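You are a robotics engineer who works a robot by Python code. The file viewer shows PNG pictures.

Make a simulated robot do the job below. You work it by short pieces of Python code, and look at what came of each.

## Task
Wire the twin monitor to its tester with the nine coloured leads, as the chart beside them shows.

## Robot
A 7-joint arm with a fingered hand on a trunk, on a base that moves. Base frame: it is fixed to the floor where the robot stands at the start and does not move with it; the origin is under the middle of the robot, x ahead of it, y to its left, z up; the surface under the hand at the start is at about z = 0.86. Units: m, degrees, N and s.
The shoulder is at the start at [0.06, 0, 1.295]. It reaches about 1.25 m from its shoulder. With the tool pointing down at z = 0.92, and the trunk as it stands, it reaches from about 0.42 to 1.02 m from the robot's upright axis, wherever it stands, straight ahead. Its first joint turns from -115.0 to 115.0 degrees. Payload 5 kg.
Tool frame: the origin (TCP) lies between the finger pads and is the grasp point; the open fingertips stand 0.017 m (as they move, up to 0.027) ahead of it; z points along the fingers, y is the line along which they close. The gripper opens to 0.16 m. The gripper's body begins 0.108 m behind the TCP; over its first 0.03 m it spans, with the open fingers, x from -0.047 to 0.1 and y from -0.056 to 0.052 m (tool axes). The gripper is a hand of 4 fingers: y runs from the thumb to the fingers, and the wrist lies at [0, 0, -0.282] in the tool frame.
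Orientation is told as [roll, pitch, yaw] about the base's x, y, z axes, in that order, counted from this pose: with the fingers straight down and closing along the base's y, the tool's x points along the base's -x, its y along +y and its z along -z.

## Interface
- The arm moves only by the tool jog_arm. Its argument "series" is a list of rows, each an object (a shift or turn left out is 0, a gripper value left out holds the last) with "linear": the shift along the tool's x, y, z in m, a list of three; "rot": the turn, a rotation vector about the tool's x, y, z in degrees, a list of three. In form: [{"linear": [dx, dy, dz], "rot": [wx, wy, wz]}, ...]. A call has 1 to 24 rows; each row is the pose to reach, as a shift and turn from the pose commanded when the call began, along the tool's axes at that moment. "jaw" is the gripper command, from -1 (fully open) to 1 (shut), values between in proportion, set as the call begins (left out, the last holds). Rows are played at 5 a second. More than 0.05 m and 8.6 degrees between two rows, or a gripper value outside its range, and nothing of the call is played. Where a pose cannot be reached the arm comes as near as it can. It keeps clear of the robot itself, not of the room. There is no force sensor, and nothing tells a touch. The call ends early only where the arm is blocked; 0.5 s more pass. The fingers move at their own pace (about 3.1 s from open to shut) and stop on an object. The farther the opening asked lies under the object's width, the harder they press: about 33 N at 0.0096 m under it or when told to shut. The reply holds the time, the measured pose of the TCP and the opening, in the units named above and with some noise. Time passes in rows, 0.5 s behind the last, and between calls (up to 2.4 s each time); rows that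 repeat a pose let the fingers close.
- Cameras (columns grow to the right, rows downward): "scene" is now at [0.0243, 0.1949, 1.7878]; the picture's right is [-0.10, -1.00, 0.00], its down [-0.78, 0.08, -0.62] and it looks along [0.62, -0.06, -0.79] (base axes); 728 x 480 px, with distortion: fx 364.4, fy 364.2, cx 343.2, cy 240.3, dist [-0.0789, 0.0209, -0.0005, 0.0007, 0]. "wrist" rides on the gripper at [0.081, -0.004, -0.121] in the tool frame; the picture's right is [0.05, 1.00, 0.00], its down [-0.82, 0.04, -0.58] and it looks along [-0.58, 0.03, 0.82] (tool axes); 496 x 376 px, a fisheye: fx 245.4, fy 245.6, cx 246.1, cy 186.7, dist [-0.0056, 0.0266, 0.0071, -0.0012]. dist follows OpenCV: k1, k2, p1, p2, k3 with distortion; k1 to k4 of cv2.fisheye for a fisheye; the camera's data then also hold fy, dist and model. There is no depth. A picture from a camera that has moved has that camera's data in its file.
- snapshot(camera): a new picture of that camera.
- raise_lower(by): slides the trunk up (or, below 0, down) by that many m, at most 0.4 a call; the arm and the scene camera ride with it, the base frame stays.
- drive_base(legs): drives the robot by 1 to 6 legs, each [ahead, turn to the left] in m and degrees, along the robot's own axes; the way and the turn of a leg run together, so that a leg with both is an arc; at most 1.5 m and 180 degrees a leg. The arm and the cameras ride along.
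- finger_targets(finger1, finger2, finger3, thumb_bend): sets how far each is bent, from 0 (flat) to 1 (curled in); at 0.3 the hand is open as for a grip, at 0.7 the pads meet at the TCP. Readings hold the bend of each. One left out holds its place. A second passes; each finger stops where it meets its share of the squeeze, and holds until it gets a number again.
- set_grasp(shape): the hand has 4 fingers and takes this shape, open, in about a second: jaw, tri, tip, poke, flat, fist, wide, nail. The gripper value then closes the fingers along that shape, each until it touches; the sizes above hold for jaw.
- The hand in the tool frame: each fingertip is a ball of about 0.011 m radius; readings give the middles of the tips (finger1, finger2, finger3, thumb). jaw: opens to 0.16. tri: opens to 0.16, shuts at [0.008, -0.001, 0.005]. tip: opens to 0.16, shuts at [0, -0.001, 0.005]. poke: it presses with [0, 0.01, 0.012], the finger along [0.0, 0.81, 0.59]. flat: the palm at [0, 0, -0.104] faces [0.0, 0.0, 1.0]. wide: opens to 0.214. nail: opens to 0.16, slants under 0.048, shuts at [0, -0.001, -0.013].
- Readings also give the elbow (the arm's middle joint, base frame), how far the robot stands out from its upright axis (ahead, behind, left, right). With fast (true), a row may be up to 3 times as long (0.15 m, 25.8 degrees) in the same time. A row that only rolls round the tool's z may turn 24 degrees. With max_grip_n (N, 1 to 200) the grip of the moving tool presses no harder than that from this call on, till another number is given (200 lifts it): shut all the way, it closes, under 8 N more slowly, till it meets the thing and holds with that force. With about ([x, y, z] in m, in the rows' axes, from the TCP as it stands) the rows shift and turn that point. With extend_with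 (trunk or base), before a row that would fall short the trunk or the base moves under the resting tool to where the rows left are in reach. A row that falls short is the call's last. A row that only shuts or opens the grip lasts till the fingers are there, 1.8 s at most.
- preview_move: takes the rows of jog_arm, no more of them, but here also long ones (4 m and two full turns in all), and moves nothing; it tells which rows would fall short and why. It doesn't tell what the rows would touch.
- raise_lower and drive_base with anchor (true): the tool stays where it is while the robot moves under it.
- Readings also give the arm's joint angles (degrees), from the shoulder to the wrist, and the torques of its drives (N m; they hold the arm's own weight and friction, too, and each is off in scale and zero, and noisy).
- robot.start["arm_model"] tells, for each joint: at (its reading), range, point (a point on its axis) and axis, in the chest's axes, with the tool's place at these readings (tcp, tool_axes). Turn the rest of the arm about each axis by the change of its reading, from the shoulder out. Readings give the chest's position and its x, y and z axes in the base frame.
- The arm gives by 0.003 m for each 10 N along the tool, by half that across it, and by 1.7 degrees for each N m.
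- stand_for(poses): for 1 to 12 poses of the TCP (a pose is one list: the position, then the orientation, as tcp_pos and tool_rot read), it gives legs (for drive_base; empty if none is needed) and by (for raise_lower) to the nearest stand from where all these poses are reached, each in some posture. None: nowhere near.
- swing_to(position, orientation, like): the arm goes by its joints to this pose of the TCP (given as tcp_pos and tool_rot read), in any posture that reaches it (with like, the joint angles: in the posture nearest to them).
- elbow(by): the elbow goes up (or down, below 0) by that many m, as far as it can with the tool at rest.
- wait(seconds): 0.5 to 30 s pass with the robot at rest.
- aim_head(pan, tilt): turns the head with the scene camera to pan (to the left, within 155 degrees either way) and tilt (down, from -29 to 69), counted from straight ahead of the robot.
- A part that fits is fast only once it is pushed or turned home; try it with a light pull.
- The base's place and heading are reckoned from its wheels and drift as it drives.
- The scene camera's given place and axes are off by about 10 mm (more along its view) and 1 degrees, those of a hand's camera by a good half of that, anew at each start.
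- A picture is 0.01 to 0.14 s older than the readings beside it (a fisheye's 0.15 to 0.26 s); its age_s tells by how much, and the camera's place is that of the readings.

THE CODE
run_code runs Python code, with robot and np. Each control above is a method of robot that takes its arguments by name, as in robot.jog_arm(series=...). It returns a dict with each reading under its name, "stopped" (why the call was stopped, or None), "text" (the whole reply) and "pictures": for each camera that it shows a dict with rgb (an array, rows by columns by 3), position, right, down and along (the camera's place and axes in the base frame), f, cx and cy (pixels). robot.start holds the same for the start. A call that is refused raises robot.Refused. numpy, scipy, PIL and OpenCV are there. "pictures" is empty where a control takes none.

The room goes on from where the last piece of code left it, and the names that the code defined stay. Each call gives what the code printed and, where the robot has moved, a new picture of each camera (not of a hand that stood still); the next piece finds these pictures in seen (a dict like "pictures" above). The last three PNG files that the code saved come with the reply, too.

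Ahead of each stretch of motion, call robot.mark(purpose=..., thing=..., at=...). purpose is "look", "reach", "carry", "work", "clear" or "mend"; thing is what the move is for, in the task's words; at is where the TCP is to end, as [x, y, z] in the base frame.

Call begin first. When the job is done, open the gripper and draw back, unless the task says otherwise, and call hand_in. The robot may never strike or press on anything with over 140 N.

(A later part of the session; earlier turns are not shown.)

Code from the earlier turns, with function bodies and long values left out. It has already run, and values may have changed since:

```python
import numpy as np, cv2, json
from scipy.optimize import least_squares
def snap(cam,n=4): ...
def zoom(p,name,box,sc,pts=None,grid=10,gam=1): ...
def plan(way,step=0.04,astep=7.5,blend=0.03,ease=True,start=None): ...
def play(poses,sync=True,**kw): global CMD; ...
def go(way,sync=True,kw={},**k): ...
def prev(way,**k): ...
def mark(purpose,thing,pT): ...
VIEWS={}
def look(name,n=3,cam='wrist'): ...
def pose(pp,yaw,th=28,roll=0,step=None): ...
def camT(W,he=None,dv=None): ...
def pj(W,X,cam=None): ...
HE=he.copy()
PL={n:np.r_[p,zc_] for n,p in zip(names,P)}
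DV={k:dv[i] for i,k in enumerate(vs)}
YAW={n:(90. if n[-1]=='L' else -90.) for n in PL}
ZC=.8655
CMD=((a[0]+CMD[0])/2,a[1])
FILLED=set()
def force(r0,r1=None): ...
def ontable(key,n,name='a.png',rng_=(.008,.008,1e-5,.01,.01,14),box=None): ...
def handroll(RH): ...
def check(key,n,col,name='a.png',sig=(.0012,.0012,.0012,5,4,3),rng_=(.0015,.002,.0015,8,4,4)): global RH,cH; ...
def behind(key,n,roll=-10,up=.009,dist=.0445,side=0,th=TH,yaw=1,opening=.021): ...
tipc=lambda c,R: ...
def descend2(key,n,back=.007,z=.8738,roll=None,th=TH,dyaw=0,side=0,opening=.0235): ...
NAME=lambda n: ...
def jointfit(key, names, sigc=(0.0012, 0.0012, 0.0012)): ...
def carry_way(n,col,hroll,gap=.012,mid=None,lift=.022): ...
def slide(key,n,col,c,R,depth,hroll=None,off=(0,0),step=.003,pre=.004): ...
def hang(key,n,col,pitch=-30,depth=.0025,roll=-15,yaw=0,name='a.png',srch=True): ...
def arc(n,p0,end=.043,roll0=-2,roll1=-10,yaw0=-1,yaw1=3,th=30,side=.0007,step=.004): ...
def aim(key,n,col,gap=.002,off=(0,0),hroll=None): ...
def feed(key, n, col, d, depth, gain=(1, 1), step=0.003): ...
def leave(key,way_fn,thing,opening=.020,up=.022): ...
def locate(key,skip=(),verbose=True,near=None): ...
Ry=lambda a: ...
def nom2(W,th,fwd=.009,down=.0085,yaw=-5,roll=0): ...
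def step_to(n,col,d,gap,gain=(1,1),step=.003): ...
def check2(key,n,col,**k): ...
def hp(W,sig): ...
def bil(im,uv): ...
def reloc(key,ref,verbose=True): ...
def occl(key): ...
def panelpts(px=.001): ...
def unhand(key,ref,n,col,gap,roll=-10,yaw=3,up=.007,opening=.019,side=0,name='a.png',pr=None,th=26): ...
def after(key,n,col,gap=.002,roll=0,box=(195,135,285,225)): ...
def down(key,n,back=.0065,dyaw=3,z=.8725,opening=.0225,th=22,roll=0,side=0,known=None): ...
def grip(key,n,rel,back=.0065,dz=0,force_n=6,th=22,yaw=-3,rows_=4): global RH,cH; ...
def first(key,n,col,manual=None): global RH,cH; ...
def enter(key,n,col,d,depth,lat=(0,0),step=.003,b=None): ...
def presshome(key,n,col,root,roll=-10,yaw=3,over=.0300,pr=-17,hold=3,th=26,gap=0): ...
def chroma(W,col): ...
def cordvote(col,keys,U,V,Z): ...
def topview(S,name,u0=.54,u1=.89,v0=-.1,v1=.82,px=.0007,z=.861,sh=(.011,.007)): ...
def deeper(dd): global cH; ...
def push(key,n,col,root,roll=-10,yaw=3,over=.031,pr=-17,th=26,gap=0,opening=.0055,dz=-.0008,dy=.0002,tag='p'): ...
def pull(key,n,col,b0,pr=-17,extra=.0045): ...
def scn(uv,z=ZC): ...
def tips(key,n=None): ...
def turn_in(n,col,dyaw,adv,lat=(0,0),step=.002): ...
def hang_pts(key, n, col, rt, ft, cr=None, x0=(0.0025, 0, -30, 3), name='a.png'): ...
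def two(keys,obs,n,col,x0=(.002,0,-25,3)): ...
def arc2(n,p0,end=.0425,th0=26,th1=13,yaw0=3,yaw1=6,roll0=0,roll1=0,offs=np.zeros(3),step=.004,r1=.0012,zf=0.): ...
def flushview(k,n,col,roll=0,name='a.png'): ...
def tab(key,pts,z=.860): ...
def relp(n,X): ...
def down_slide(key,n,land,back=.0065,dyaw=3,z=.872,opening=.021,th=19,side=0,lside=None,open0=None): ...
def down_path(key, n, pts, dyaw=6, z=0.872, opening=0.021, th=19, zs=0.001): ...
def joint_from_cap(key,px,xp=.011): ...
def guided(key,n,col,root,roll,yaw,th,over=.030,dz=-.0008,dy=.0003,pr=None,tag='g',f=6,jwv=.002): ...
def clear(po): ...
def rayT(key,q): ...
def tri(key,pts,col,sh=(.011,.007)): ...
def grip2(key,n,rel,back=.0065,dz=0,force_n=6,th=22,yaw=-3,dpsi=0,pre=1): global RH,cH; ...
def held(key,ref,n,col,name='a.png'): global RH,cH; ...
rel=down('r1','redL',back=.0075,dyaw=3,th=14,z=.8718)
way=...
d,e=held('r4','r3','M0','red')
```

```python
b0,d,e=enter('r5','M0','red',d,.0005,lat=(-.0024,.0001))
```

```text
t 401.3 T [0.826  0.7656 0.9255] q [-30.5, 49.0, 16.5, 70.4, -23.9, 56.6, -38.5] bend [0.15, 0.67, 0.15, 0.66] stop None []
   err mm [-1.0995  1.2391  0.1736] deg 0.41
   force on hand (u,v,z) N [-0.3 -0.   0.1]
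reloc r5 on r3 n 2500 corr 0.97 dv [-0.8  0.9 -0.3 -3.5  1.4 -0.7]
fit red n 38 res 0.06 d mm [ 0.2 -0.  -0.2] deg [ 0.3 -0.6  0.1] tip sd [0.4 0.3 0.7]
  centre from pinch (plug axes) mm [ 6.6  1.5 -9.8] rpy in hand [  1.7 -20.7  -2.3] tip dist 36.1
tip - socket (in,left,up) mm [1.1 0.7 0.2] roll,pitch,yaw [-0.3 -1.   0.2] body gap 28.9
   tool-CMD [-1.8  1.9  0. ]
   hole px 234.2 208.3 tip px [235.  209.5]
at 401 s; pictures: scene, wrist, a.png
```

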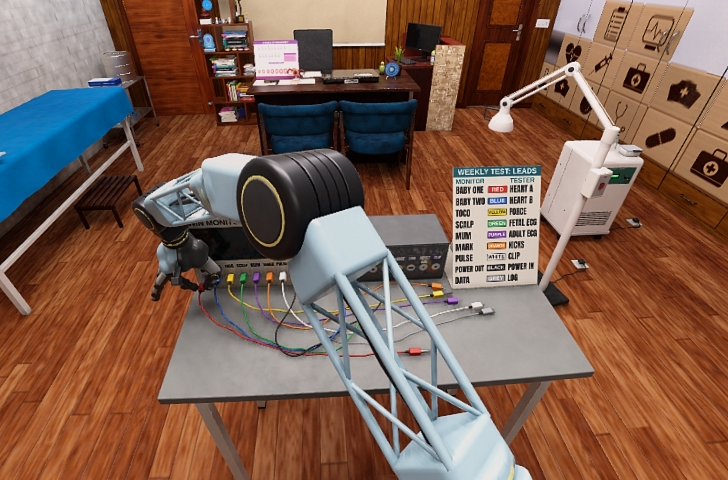

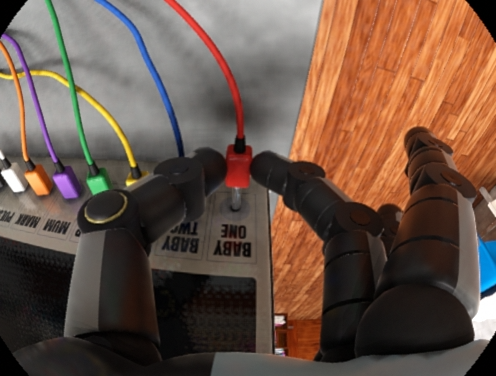

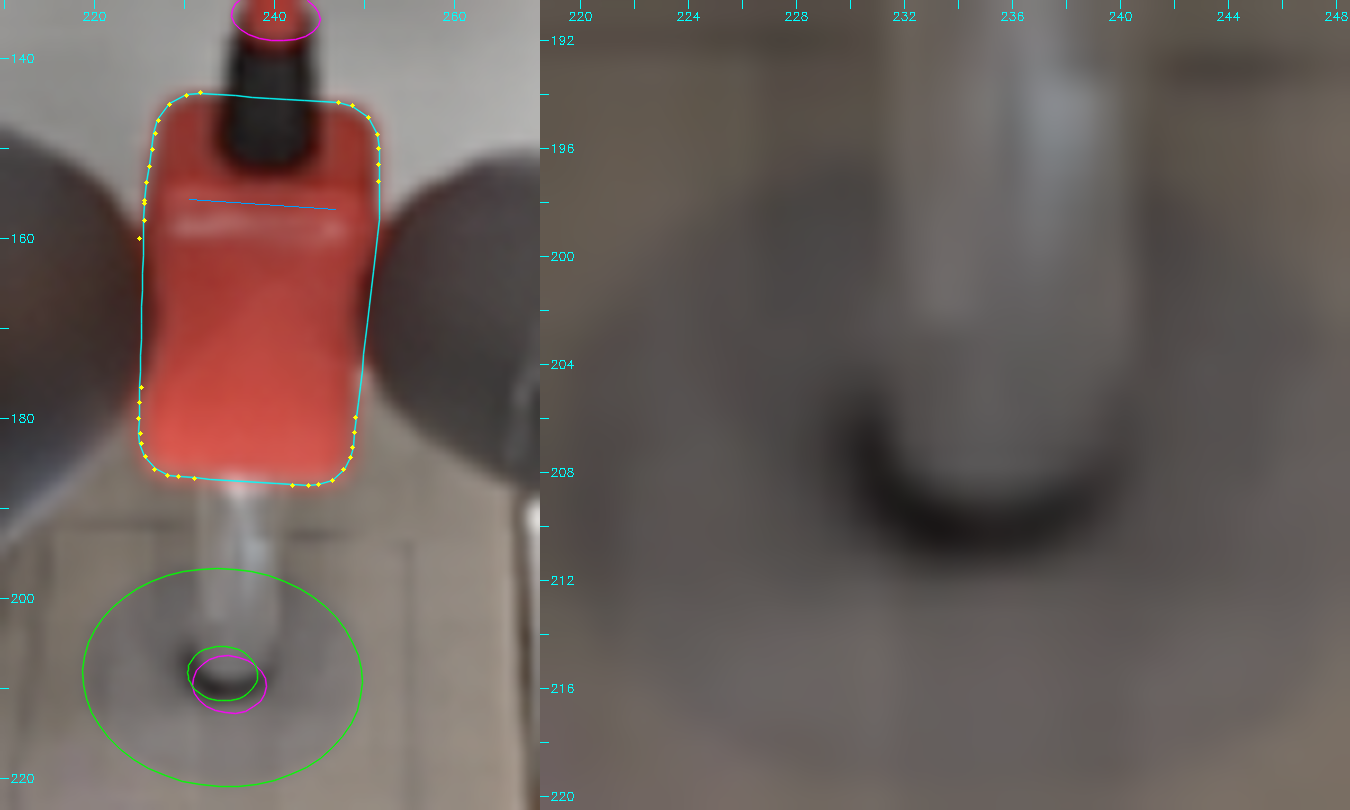

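```python
_,d,e=enter('r6','M0','red',d,.0112,lat=(-.0005,.0001),step=.003,b=b0); tips('r6','M0')
```

```text
t 402.5 T [0.8356 0.7636 0.927 ] q [-30.1, 49.8, 16.5, 68.7, -23.7, 57.3, -39.4] bend [0.15, 0.67, 0.15, 0.66] stop None []
   err mm [-1.5844 -0.1182  1.5736] deg 0.4
   force on hand (u,v,z) N [-1.9 -0.1 -0.9]
reloc r6 on r3 n 2500 corr 0.97 dv [-1.8  0.5  0.  -2.1  1.1 -2.9]
fit red n 34 res 0.07 d mm [-0.2  0.1 -0.3] deg [-0.4 -1.   0.9] tip sd [0.4 0.3 0.8]
  centre from pinch (plug axes) mm [  6.    1.  -10.4] rpy in hand [  0.9 -21.7  -1.4] tip dist 34.9
tip - socket (in,left,up) mm [10.4 -0.2  1.2] roll,pitch,yaw [-0.8 -2.   1. ] body gap 19.6
   tool-CMD [-2.4  0.8  0.4]
   hole px 237.0 199.9 tip px [236.  209.9]
tips T [[0.802, 0.8726, 0.9209], [0.8357, 0.78, 0.9193], [0.8607, 0.8754, 0.9324], [0.8363, 0.7452, 0.9224]] hand ypr [ -1.7 -40.2   2.7]
ball surface to panel mm [64.  29.2  5.3 28.3]
at 403 s; pictures: scene, wrist, a.png
```

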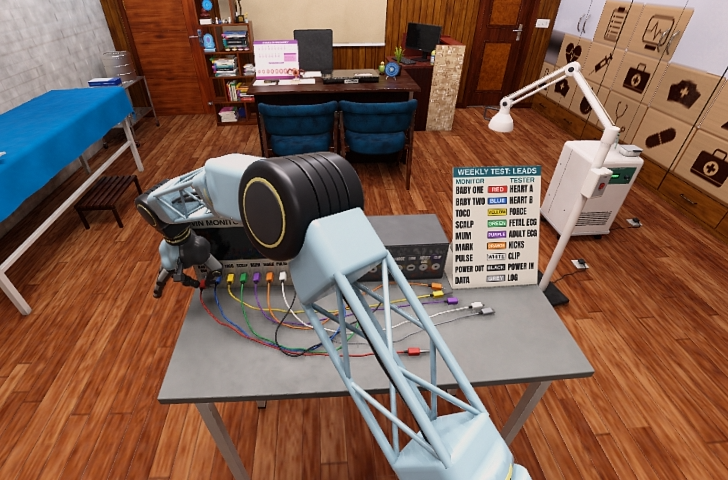

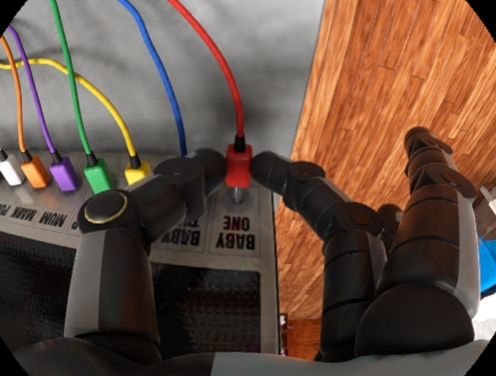

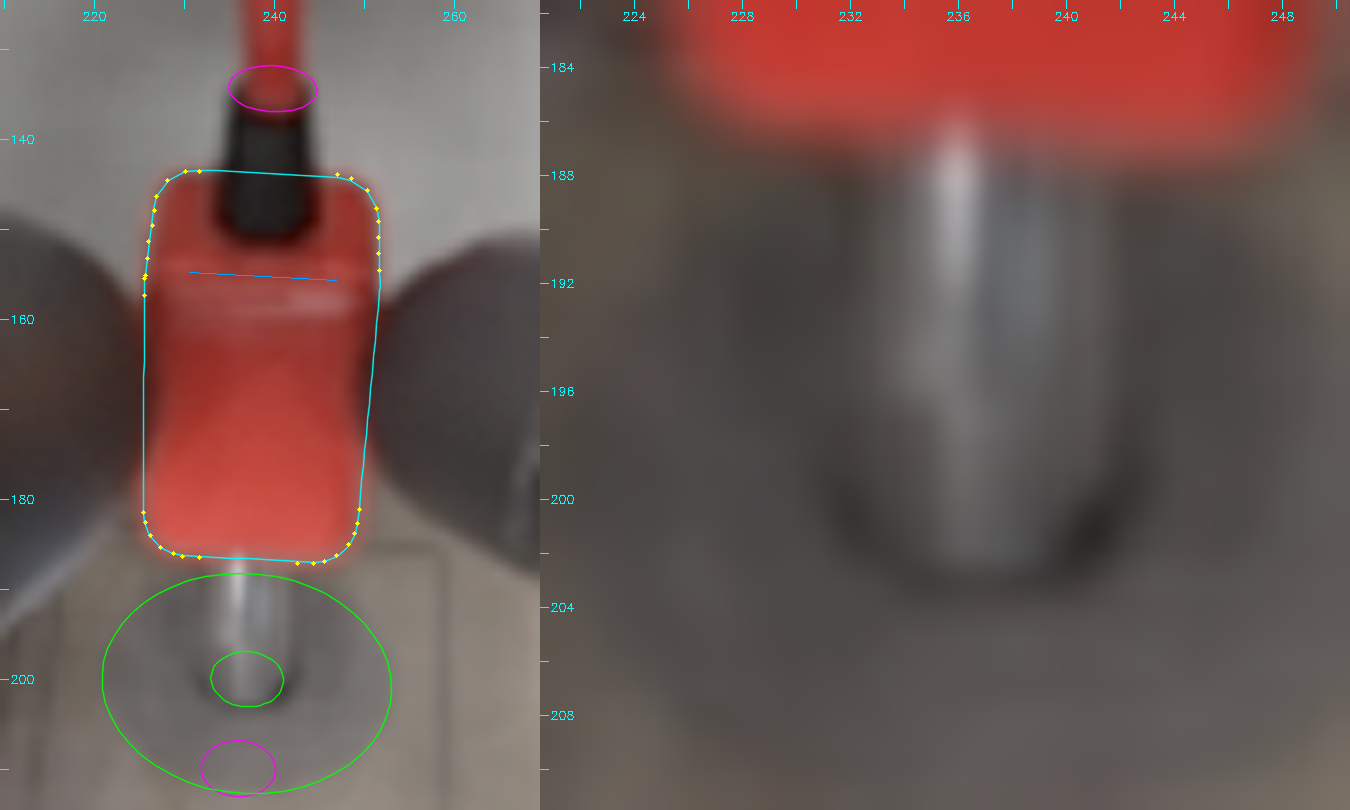

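```python
xh,root=unhand('r6','r3','M0','red',.019,roll=-3,yaw=2,up=.001,pr=-1,th=19,opening=.0185)
zoom(VIEWS['r6u'],'b.png',(200,140,280,235),10,gam=.7)
```

```text
t 404.4 T [0.8143 0.7642 0.9183] q [-34.5, 45.5, 12.8, 79.1, -32.4, 47.6, -29.4] bend [0.03, 0.65, 0.01, 0.65] stop None []
   err mm [-0.3178 -0.3218  1.9639] deg 0.35
reloc r6u on r3 n 2500 corr 0.91 dv [-0.3  0.5 -0.3 -2.6  1.5 -2.8]
pinch-socket [-60.7  -0.    0.6] tool-CMD [-1.2  0.7 -0.1]
  hang: pin in 8.4 mm, roll 2.7 pitch -1.0 yaw 1.7 off [0.3 0.5] cord root - socket [-58.3  -0.8  -0.5] n 52
at 404 s; pictures: scene, wrist, a.png, b.png
```

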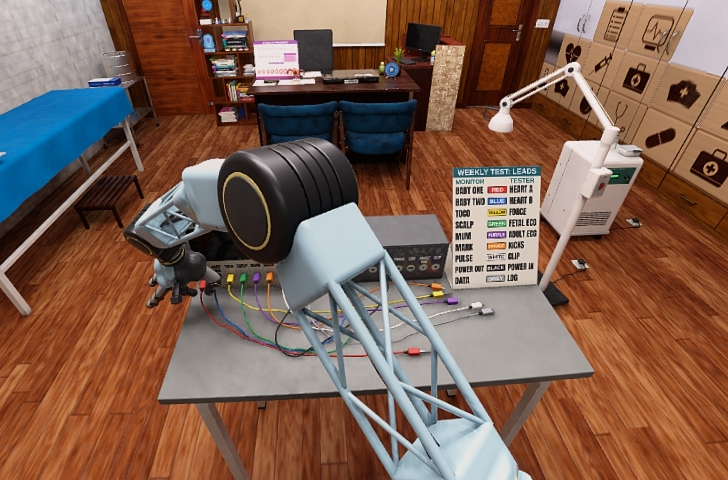

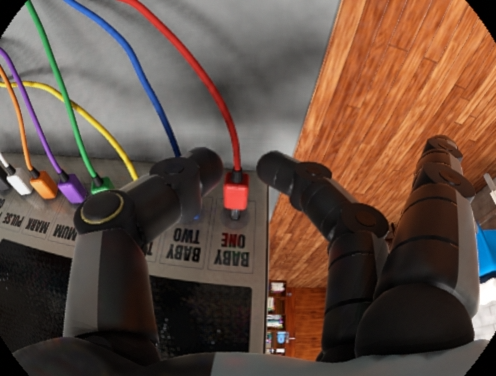

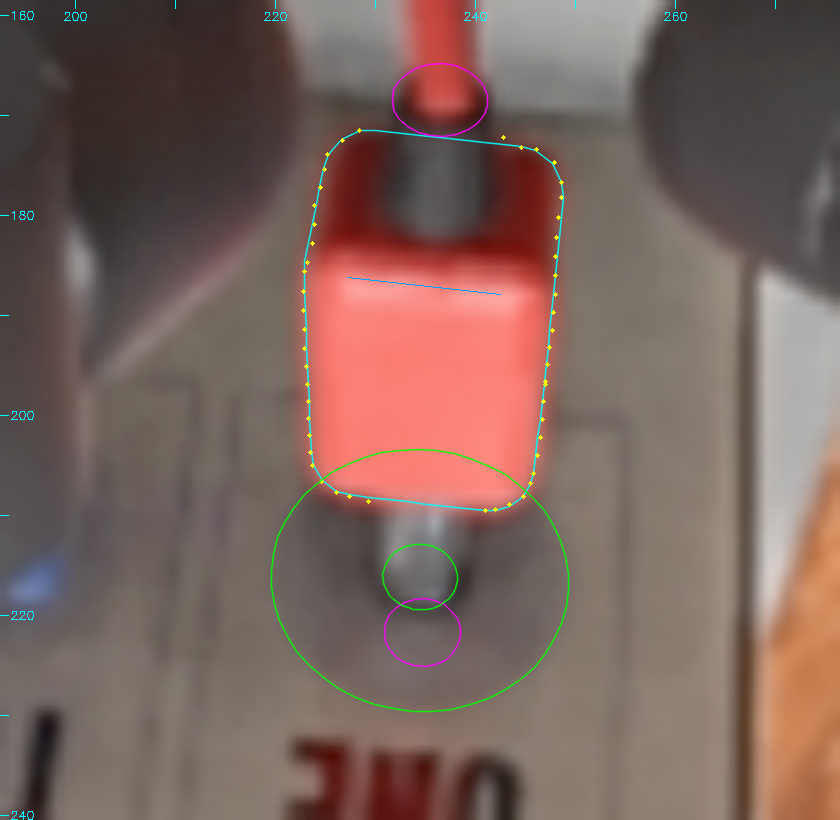

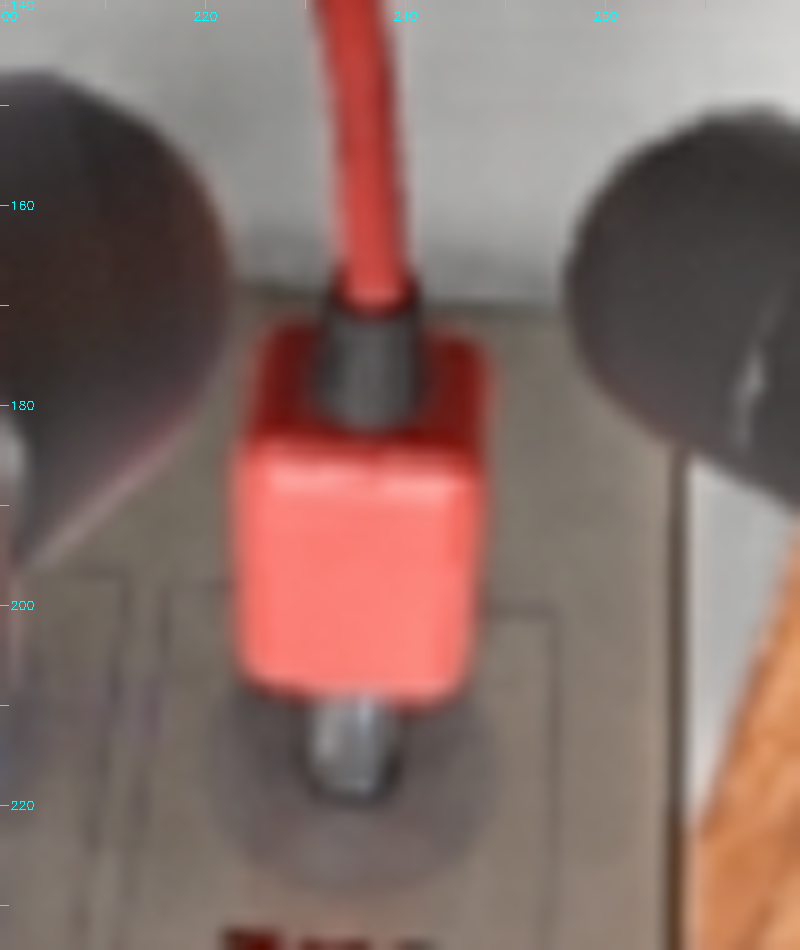

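```python
xh,root=hang_pts('r6u','M0','red',(235.3,185.8),(234.7,208.8),(236.7,170.2),x0=(.0105,2,-2.5,1.5),name=None)
b0=guided('r6u','M0','red',root,-3,2,19,over=.0305,dz=-.0002,dy=.0002); tips('r6ug','M0')
```

```text
hang: pin in 9.6 mm, roll 1.2 pitch -2.4 yaw 1.4 off [ 0.1 -0.1] cord root - socket [-57.1  -0.6  -2.5] res [ 0.2  0.1 -0.6  0.1 -0.3 -0.3  0.  -0.   0.3 -0.2 -0.1 -0.4]
t 407.3 T [0.8371 0.7664 0.9153] q [-33.5, 47.9, 13.2, 74.7, -31.6, 49.4, -31.7] bend [0.23, 0.7, 0.25, 0.69] stop None []
   err mm [-6.5542  1.44   -0.1842] deg 0.48
   force on hand (u,v,z) N [-16.2  -6.4  -0.2]
   tool-CMD [-6.4  1.1 -1. ] pinch-socket [-37.    0.7  -1.2] tips 25.2
   r6ug front face (in,left,up) [-0.6  0.   0.3] rpy [-0.6 -0.2 -0.6]
tips T [[0.8063, 0.8635, 0.8965], [0.839, 0.7762, 0.9082], [0.864, 0.8633, 0.9158], [0.8387, 0.7511, 0.9119]] hand ypr [ -4.5 -48.4   5.1]
ball surface to panel mm [59.6 25.9  1.9 26. ]
at 407 s; pictures: scene, wrist, a.png
```

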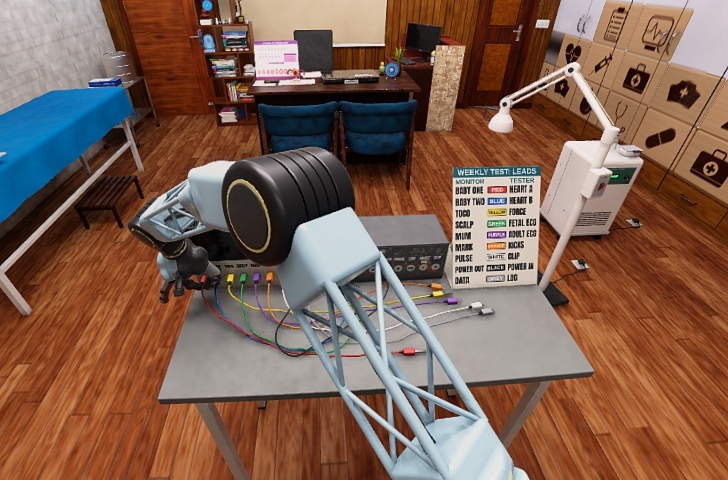

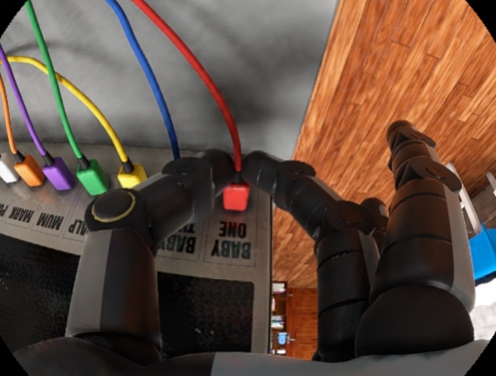

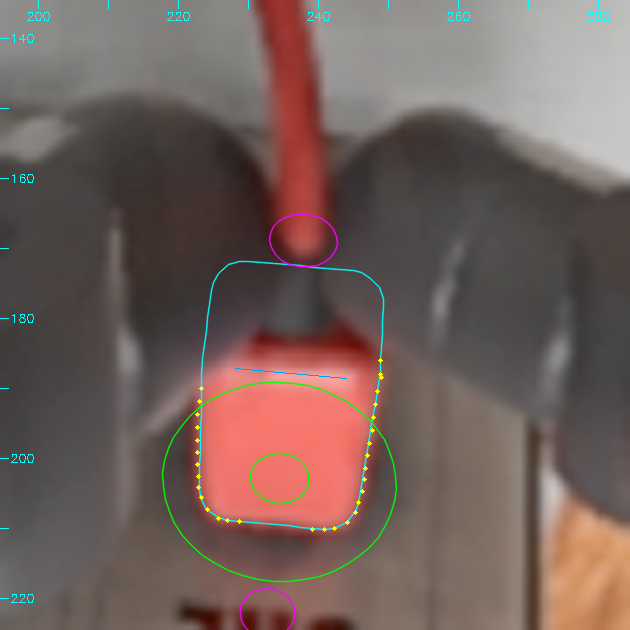

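```python
play([(CMD[0]+[.002,-.0005,.0006],CMD[1])],sync=False); force(b0)
im=after('r7','M0','red',gap=0,roll=-1); flushview('r7','M0','red',roll=-1)
```

```text
t 407.6 T [0.8374 0.7666 0.9156] q [-33.4, 48.0, 13.2, 74.5, -31.5, 49.6, -31.8] bend [0.23, 0.7, 0.27, 0.68] stop None []
   err mm [-8.2835  2.0692 -0.4842] deg 0.71
   force on hand (u,v,z) N [-22.1  -9.    0.9]
   tool-CMD [-8.2  1.7 -1.3] pinch-socket [-36.8   0.9  -0.8] tips 25.2
   r7 front face (in,left,up) [-0.7  0.   0.3] rpy [-1.6 -0.2 -0.6]
at 408 s; pictures: scene, wrist, a.png
```

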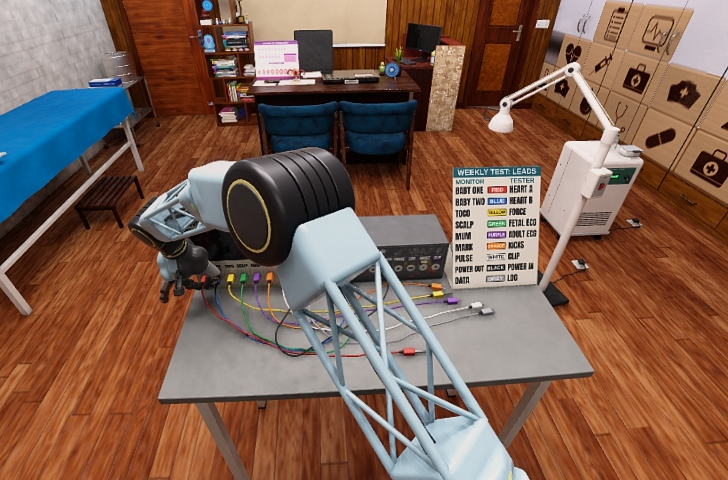

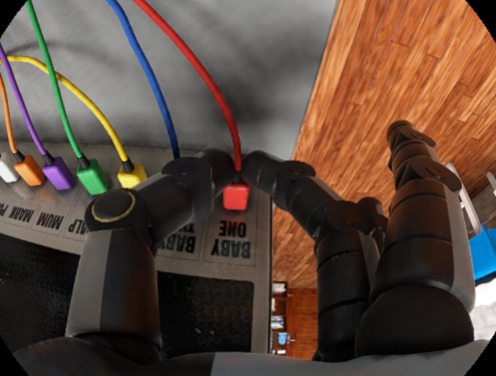

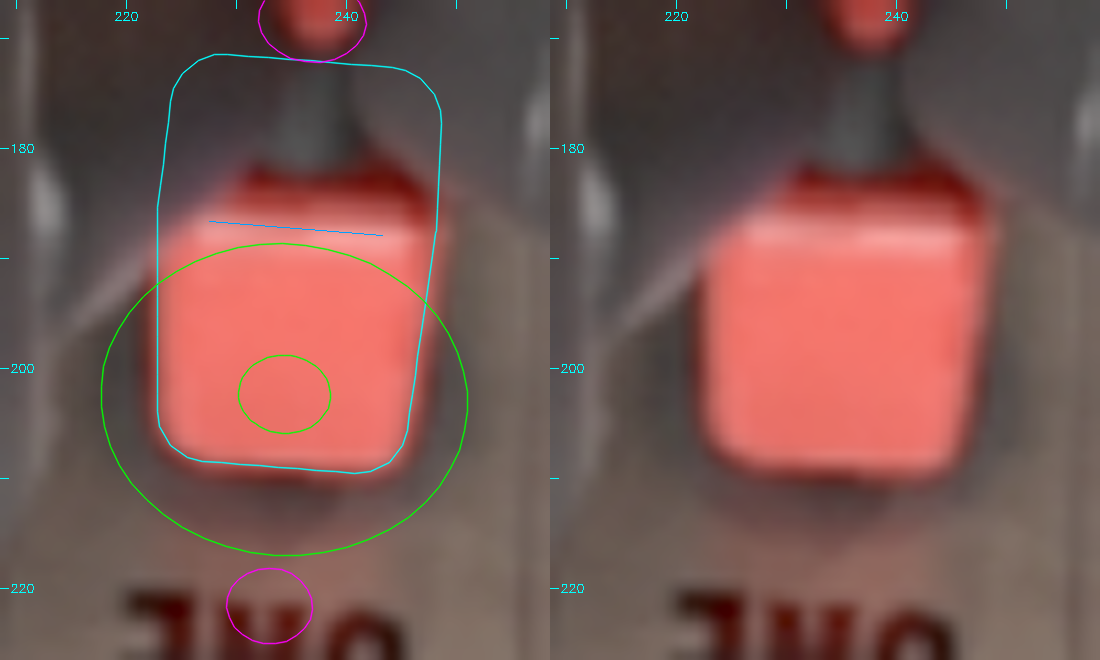

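```python
F=pull('r7','M0','red',b0,pr=-1,extra=.0035)
S=snap('scene',10); topview(S,'b.png',u0=.54,u1=.89,v0=-.14,v1=.46,px=.00045)
```

```text
t 408.5 T [0.8344 0.7648 0.9165] q [-33.7, 47.3, 12.9, 75.7, -31.9, 48.7, -31.1] bend [0.23, 0.7, 0.27, 0.69] stop None []
   err mm [0.4798 0.3347 0.4158] deg 0.35
   force on hand (u,v,z) N [ 4.2  1.2 -3.3]
   tool-CMD [ 2.5  0.9 -0.8] pinch-socket [-37.7   0.1  -0.4] tips 24.3
   r7q front face (in,left,up) [-0.2  0.1  0.2] rpy [-2.  -0.1  0.1]
at 409 s; pictures: scene, wrist, a.png, b.png
```

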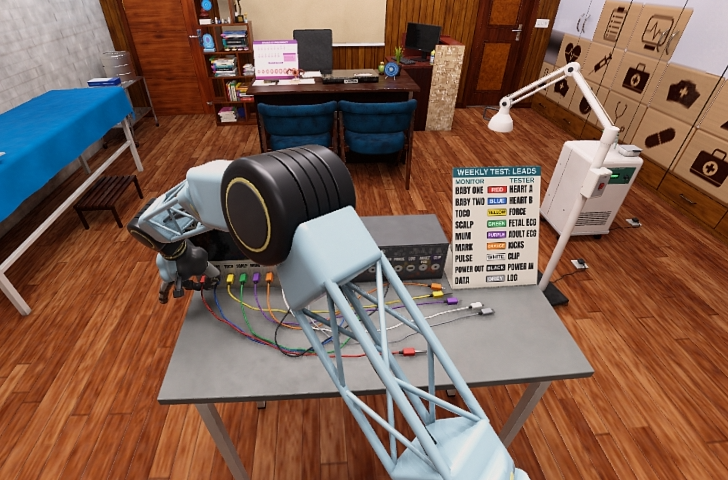

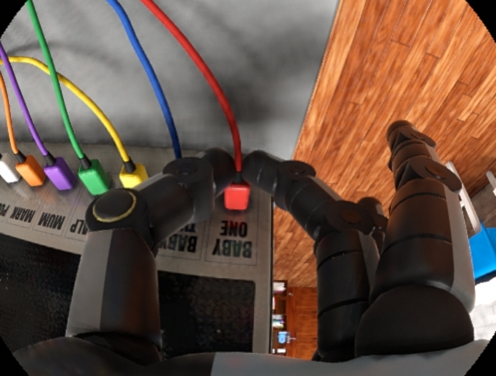

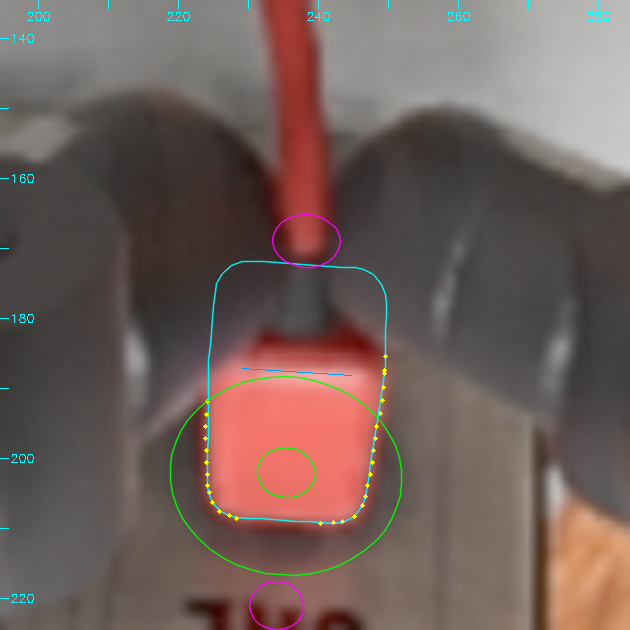

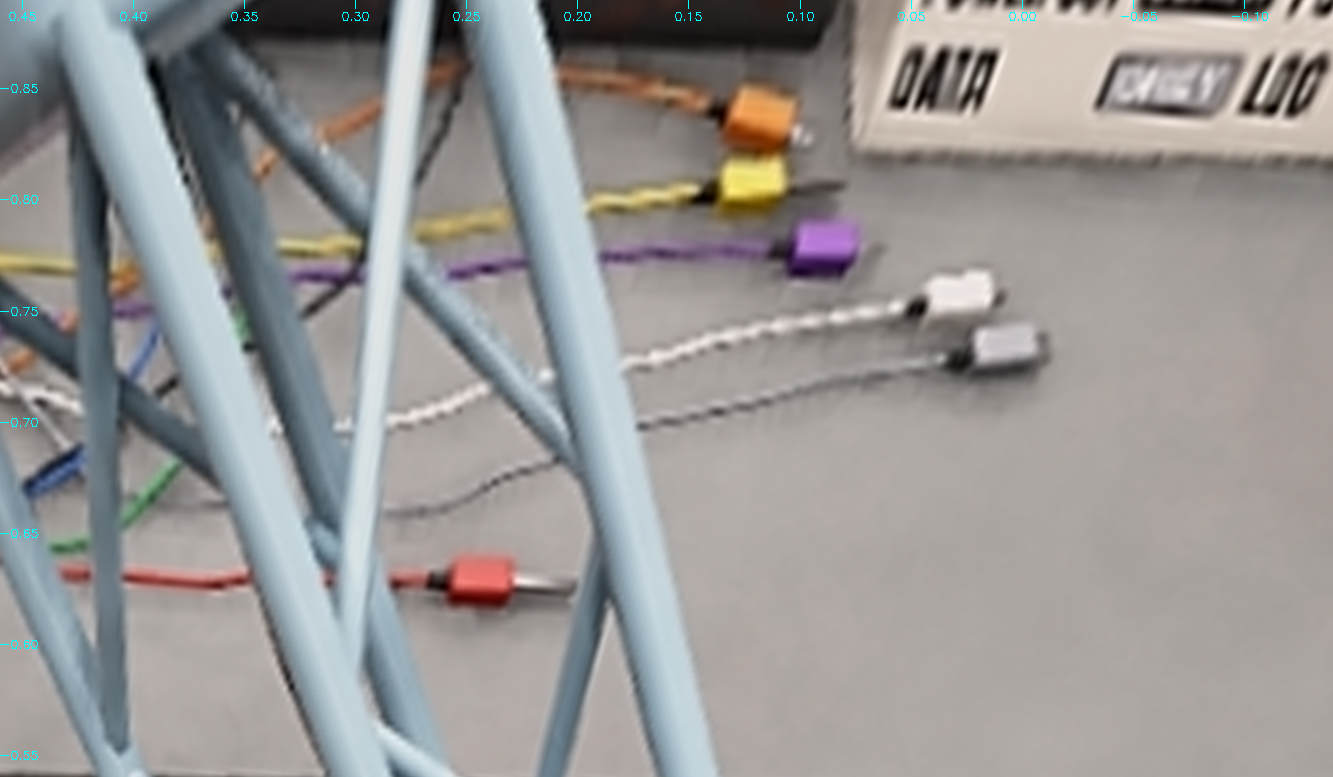

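```python
FILLED.add('M0')
PL['greyR']=np.array([.733,.006,ZC]); YAW['greyR']=-85.
PL['whiteR']=np.array([.757,.027,ZC]); YAW['whiteR']=-80.
PL['purpleR']=np.array([.777,.088,ZC]); YAW['purpleR']=-90.
PL['yellowR']=np.array([.803,.120,ZC]); YAW['yellowR']=-86.
PL['orangeR']=np.array([.836,.117,ZC]); YAW['orangeR']=-104.
PL['redR']=np.array([.626,.243,ZC]); YAW['redR']=-92.
WAY=[pose([.77,.70,.965],5,16,0),pose([.725,.07,.95],30,12,0,step=.048),pose([.731,.008,.903],33,12,0,step=.025)]
w=[(CMD[0]+[-.001,0,.022],CMD[1],.012)]+WAY; clear(plan(w)); prev(w)
```

```text
panel clearance mm [  9  10  20  45  71  84  86  87  88  90 101 104 105 105 106 107 108  93  93  88  82  77  76] 
lowest [0.902 0.912 0.924 0.937 0.948 0.952 0.951 0.95  0.949 0.948 0.947 0.946 0.944 0.943 0.942 0.941 0.94  0.939 0.934 0.922 0.908 0.896 0.891]
23 rows
every row is in reach
fingertips at the last pose, as now bent (base frame): [[0.619, -0.21, 0.896], [0.661, -0.295, 0.898], [0.678, -0.207, 0.908], [0.663, -0.319, 0.901]]
at 409 s; pictures: scene, wrist
```

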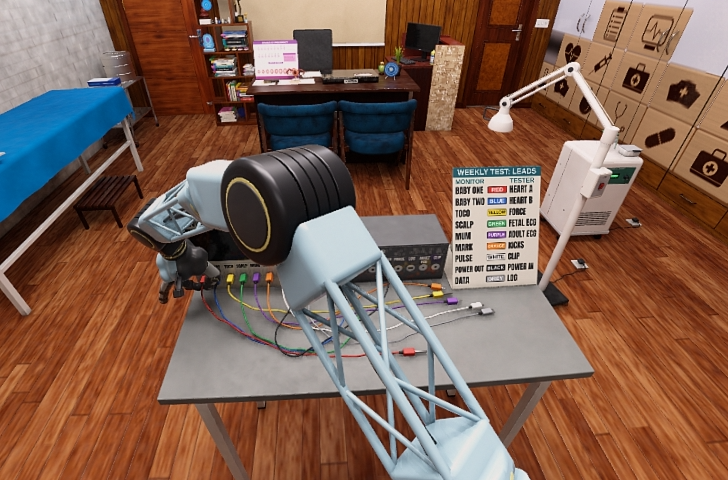

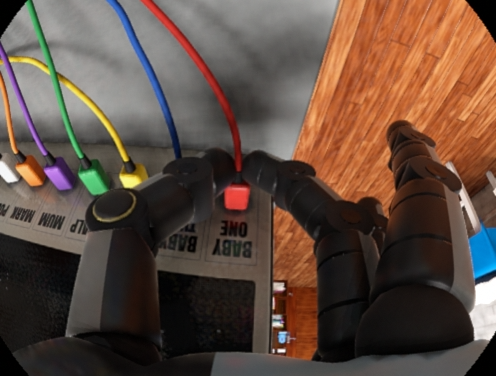

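```python
r=leave('r7q',WAY,'grey lead, tester plug',opening=.037)
look('e1',n=6); DV['e1']=np.zeros(6)
for n in ['whiteR','greyR']: c,R=ontable('e1',n,name='a.png' if n=='greyR' else 'b.png',rng_=(.008,.008,1e-5,.01,.01,8))
S=snap('scene',8)
```

```text
24 rows
t 413.9 T [0.7275 0.0108 0.9047] q [34.3, 27.9, 9.8, 112.5, 10.6, 34.5, -156.7] bend [0.01, 0.61, 0.02, 0.61] stop None []
   err mm [-2.0437  2.4899 -3.1907] deg 0.66
fit white n 55 res 0.19 d mm [ 0.7 -1.5  1.4] deg [ 0.6  0.4 -1.5] tip sd [0.2 0.6 0.7]
   whiteR [0.7527 0.0281 0.8663] -83.1 pinch [0.7294 0.0099 0.8984] tool-CMD [-1.6  1.9 -4.6] 0.6
fit grey n 43 res 0.14 d mm [ 0.4 -0.5  0.5] deg [0.1 0.  1.8] tip sd [0.2 0.6 0.7]
   greyR [0.7305 0.0083 0.8653] -83.1 pinch [0.7294 0.0099 0.8984] tool-CMD [-1.6  1.9 -4.6] 0.6
at 414 s; pictures: scene, wrist, b.png, a.png
```

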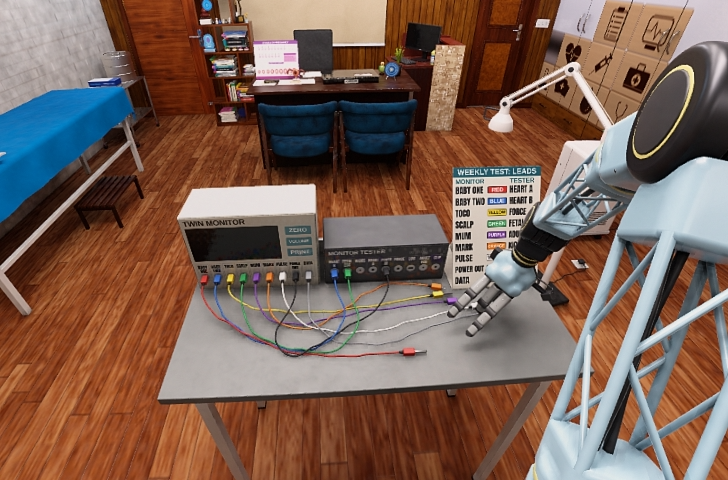

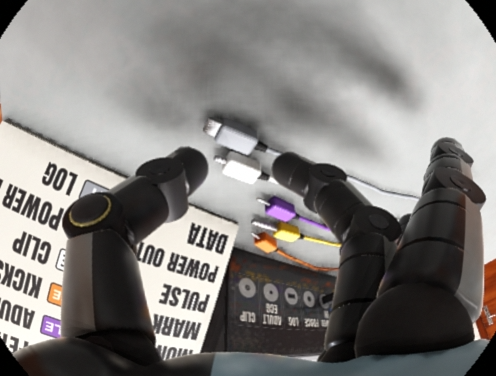

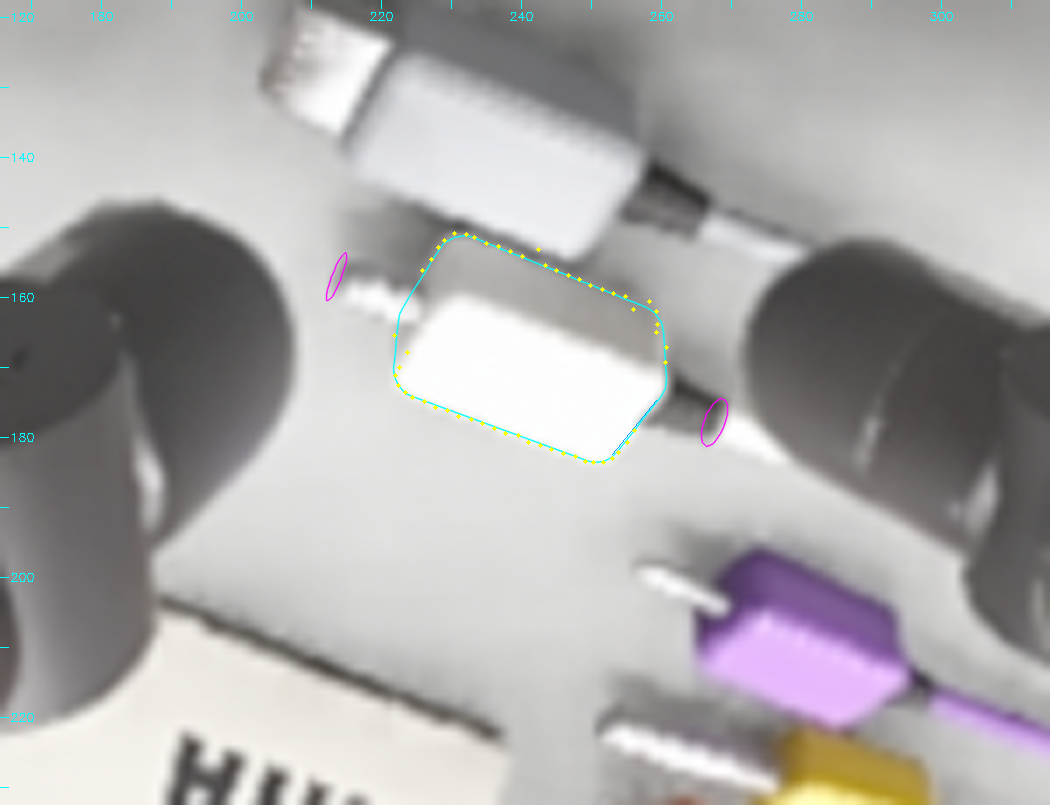

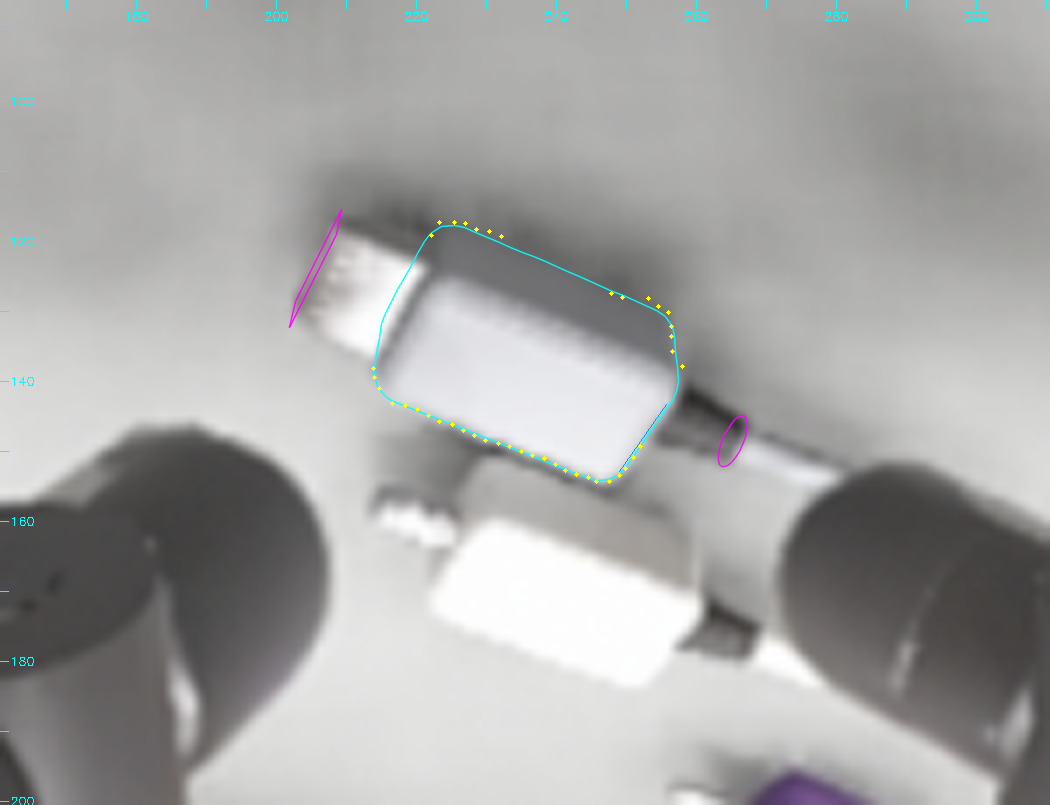

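```python
for n in ['purpleR','yellowR','orangeR']: c,R=ontable('e1',n,name=None,rng_=(.008,.008,1e-5,.01,.01,8))
zoom(VIEWS['e1'],'a.png',(170,185,350,365),6,gam=.8)
B=tab('e1',[(12,122),(100,163),(188,203.5),(237,223.5)],z=.8585); print(B.round(4))
print([j['range'] for j in robot.start['arm_model']['joints']] if 'joints' in robot.start['arm_model'] else robot.start['arm_model'])
topview(S,'b.png')
```

```text
fit purple n 42 res 0.11 d mm [ 0.8 -0.9  0.4] deg [ 0.3  0.2 -5.7] tip sd [0.5 0.8 0.7]
   purpleR [0.7771 0.0888 0.8652] -90.4 pinch [0.7294 0.0099 0.8984] tool-CMD [-1.6  1.9 -4.6] 0.6
fit yellow n 37 res 0.17 d mm [ 1.7 -0.5  0.5] deg [ 0.5 -0.2 -0.4] tip sd [0.7 1.4 0.9]
   yellowR [0.8046 0.1217 0.8653] -87.0 pinch [0.7294 0.0099 0.8984] tool-CMD [-1.6  1.9 -4.6] 0.6
fit orange n 37 res 0.14 d mm [ 0.5 -0.6 -0.1] deg [ 0.3  0.3 -7.9] tip sd [0.8 0.9 0.8]
   orangeR [0.8362 0.1182 0.8647] -108.6 pinch [0.7294 0.0099 0.8984] tool-CMD [-1.6  1.9 -4.6] 0.6
[[ 0.8244 -0.1756  0.8585]
 [ 0.824  -0.0774  0.8585]
 [ 0.828   0.0158  0.8585]
 [ 0.8293  0.0743  0.8585]]
{'at': [33.41, 20.56, 4.18, 105.41, -1.86, 54.09, -118.4], 'range': [[-112.0, 112.0], [-18.0, 155.0], [-147.0, 147.0], [2.0, 147.0], [-164.0, 164.0], [-115.0, 115.0], [-172.0, 172.0]], 'point': [[0.0599, 0.0, -0.0999], [0.0599, 0.0001, 0.0001], [0.1038, -0.0289, 0.1403], [0.2416, -0.1161, 0.4524], [0.3683, -0.1862, 0.4009], [0.5915, -0.3071, 0.2171], [0.5915, -0.3071, 0.1471]], 'axis': [[0.0001, 0.0, -1.0], [0.5506, 0.8347, 0.0], [0.2931, -0.1933, 0.9363], [0.4923, 0.8701, 0.0256], [0.7123, -0.3857, -0.5864], [0.4758, 0.8796, -0.0007], [-0.0002, -0.0007, -1.0]], 'slides': [False, False, False, False, False, False, False], 'tcp': [0.5914, -0.3072, -0.0646], 'tool_axes': [[-1.0, 0.0001, 0.0002], [0.0001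, 1.0, -0.0007], [-0.0002, -0.0007, -1.0]]}
at 414 s; pictures: a.png, b.png
```

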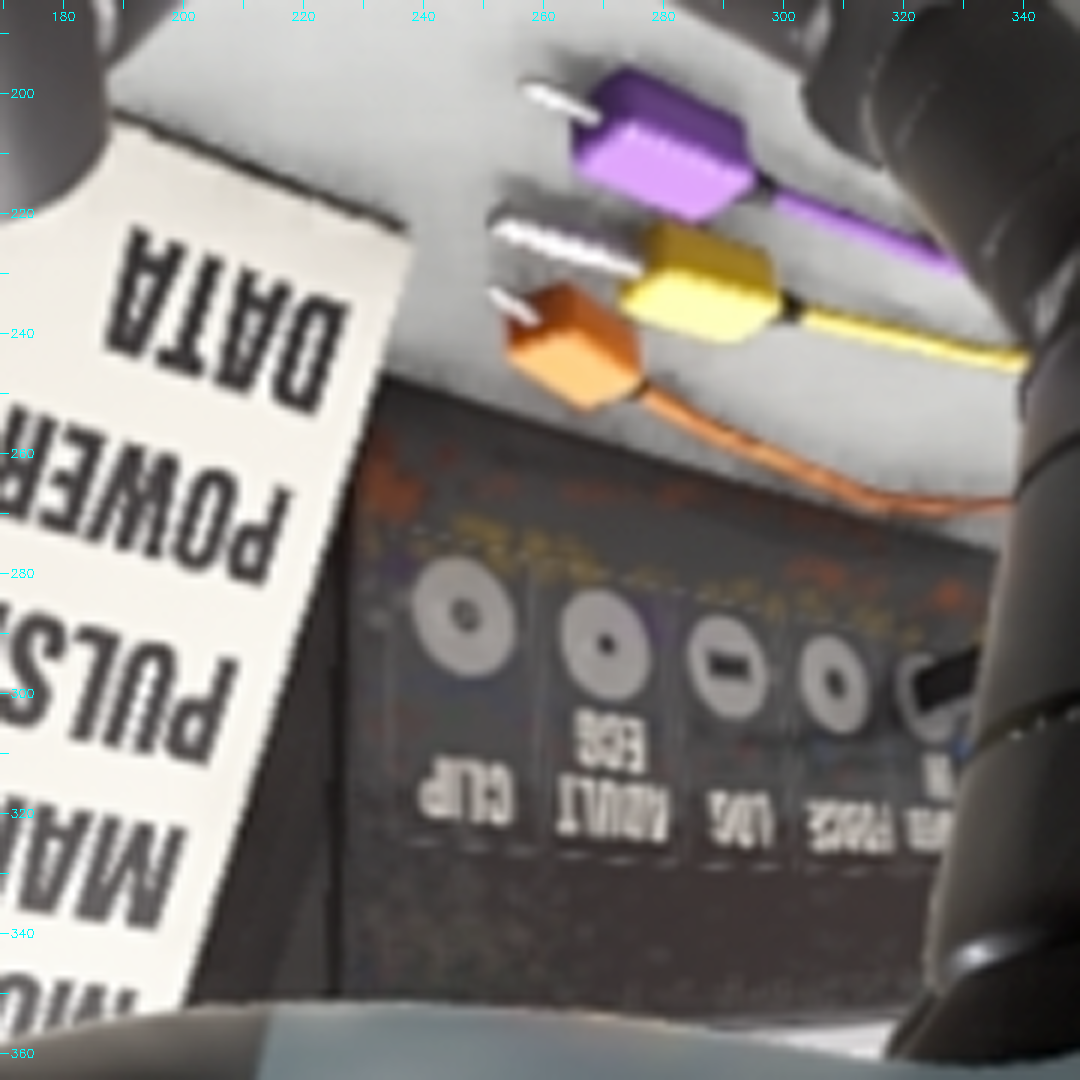

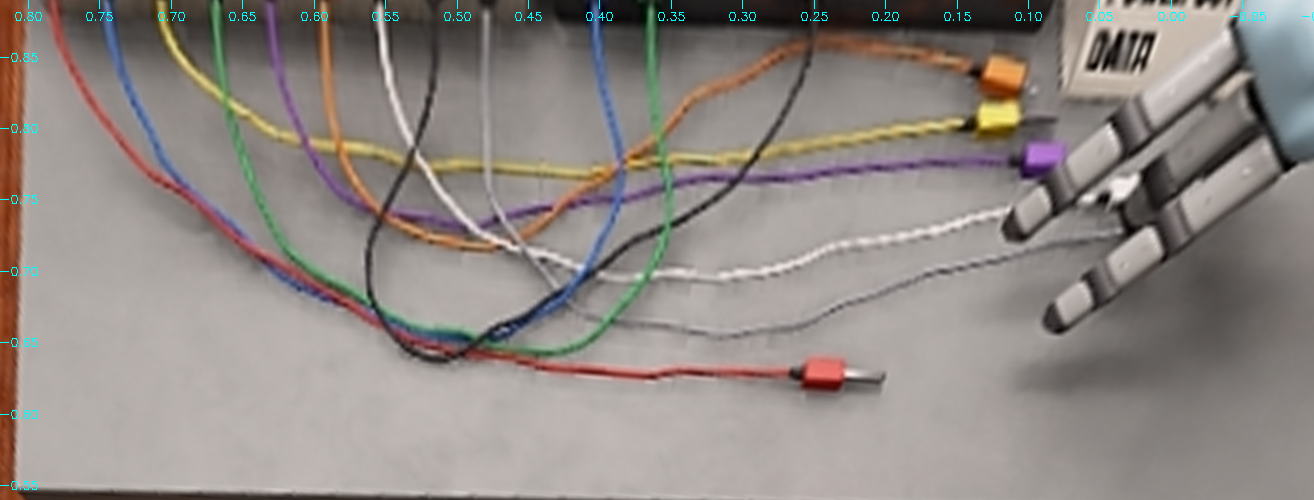

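```python
c0=B[3]; 
for q in [(228,259),(215,303),(201,351)]:
    W=VIEWS['e1']; cam=camT(W,HE,DV['e1']); f=lambda x:pj(W,np.r_[x[0],.0735,x[1]],cam)[0]-q
    x=least_squares(f,[.85,.93],x_scale=.01).x; print(q,x.round(4),np.degrees(np.arctan2(x[0]-.828,x[1]-.8585)).round(1))
print('orange cord',tab('e1',[(277,250),(290,258),(305,263.5),(315,268),(335,268)]).round(4))
print('panel foot',tab('e1',[(240,249),(280,260),(320,272)],z=.8585).round(4))
n='greyR'; psi=YAW[n]+117; g=np.r_[PL[n][:2],.8745]
prev([pose(g,psi,12,0),pose([.578,.006,.878],psi-4,12,0)])
```

```text
(228, 259) [0.8441 0.8952] 23.7
(215, 303) [0.8676 0.9377] 26.6
(201, 351) [0.8943 0.9872] 27.2
orange cord [[0.8506 0.1493 0.86  ]
 [0.8596 0.181  0.86  ]
 [0.8624 0.2145 0.86  ]
 [0.867  0.2424 0.86  ]
 [0.852  0.2752 0.86  ]]
panel foot [[0.8766 0.1098 0.8585]
 [0.874  0.1754 0.8585]
 [0.8771 0.267  0.8585]]
7 rows
would fall short: row 6, 7 (row 6: the arm would meet the robot's body; short by 0.027 m and 1.0 degrees; another posture of the arm reaches the last pose; with extend_with the robot looks for a place from which the rows are in reach)
fingertips at the last pose, as now bent (base frame): [[0.48, -0.119, 0.889], [0.521, -0.211, 0.875], [0.539, -0.115, 0.902], [0.525, -0.271, 0.876]]
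at 414 s; pictures: scene, wrist
```

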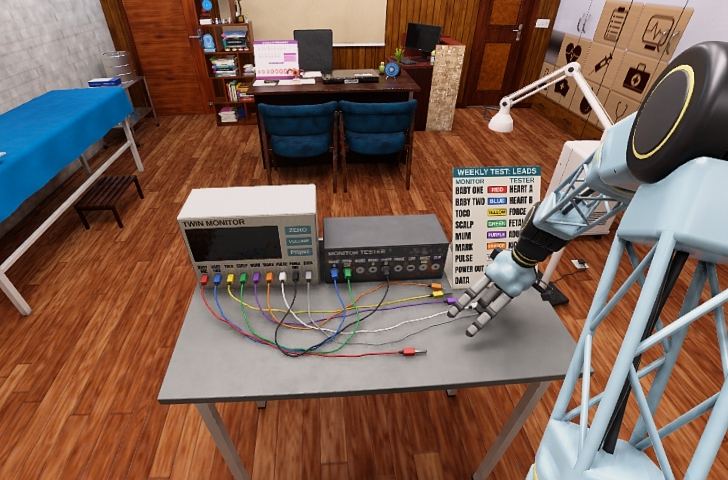

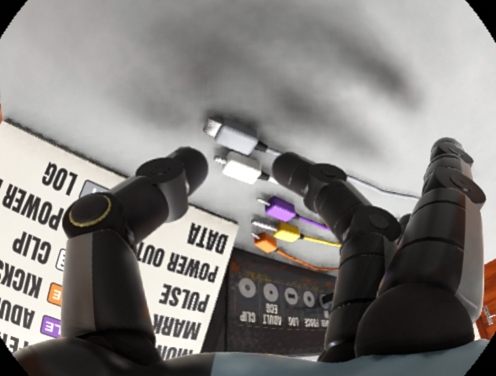

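```python
for th in(4,0,-5):
    print('th',th); prev([pose(g,psi,th,0),pose([.578,.006,.878],psi-4,th,0),pose([.58,.006,.90],psi-4,th,0),pose(np.r_[PL['whiteR'][:2],.8745],psi,th,0),pose([.626,.024,.878],psi-4,th,0)])
```

```text
th 4
15 rows
every row is in reach
fingertips at the last pose, as now bent (base frame): [[0.533, -0.124, 0.894], [0.572, -0.216, 0.875], [0.593, -0.119, 0.898], [0.576, -0.276, 0.876]]
th 0
16 rows
every row is in reach
fingertips at the last pose, as now bent (base frame): [[0.535, -0.123, 0.896], [0.572, -0.216, 0.875], [0.594, -0.119, 0.896], [0.576, -0.276, 0.876]]
th -5
16 rows
every row is in reach
fingertips at the last pose, as now bent (base frame): [[0.536, -0.123, 0.899], [0.572, -0.216, 0.875], [0.596, -0.119, 0.893], [0.576, -0.276, 0.876]]
at 414 s; pictures: scene, wrist
```

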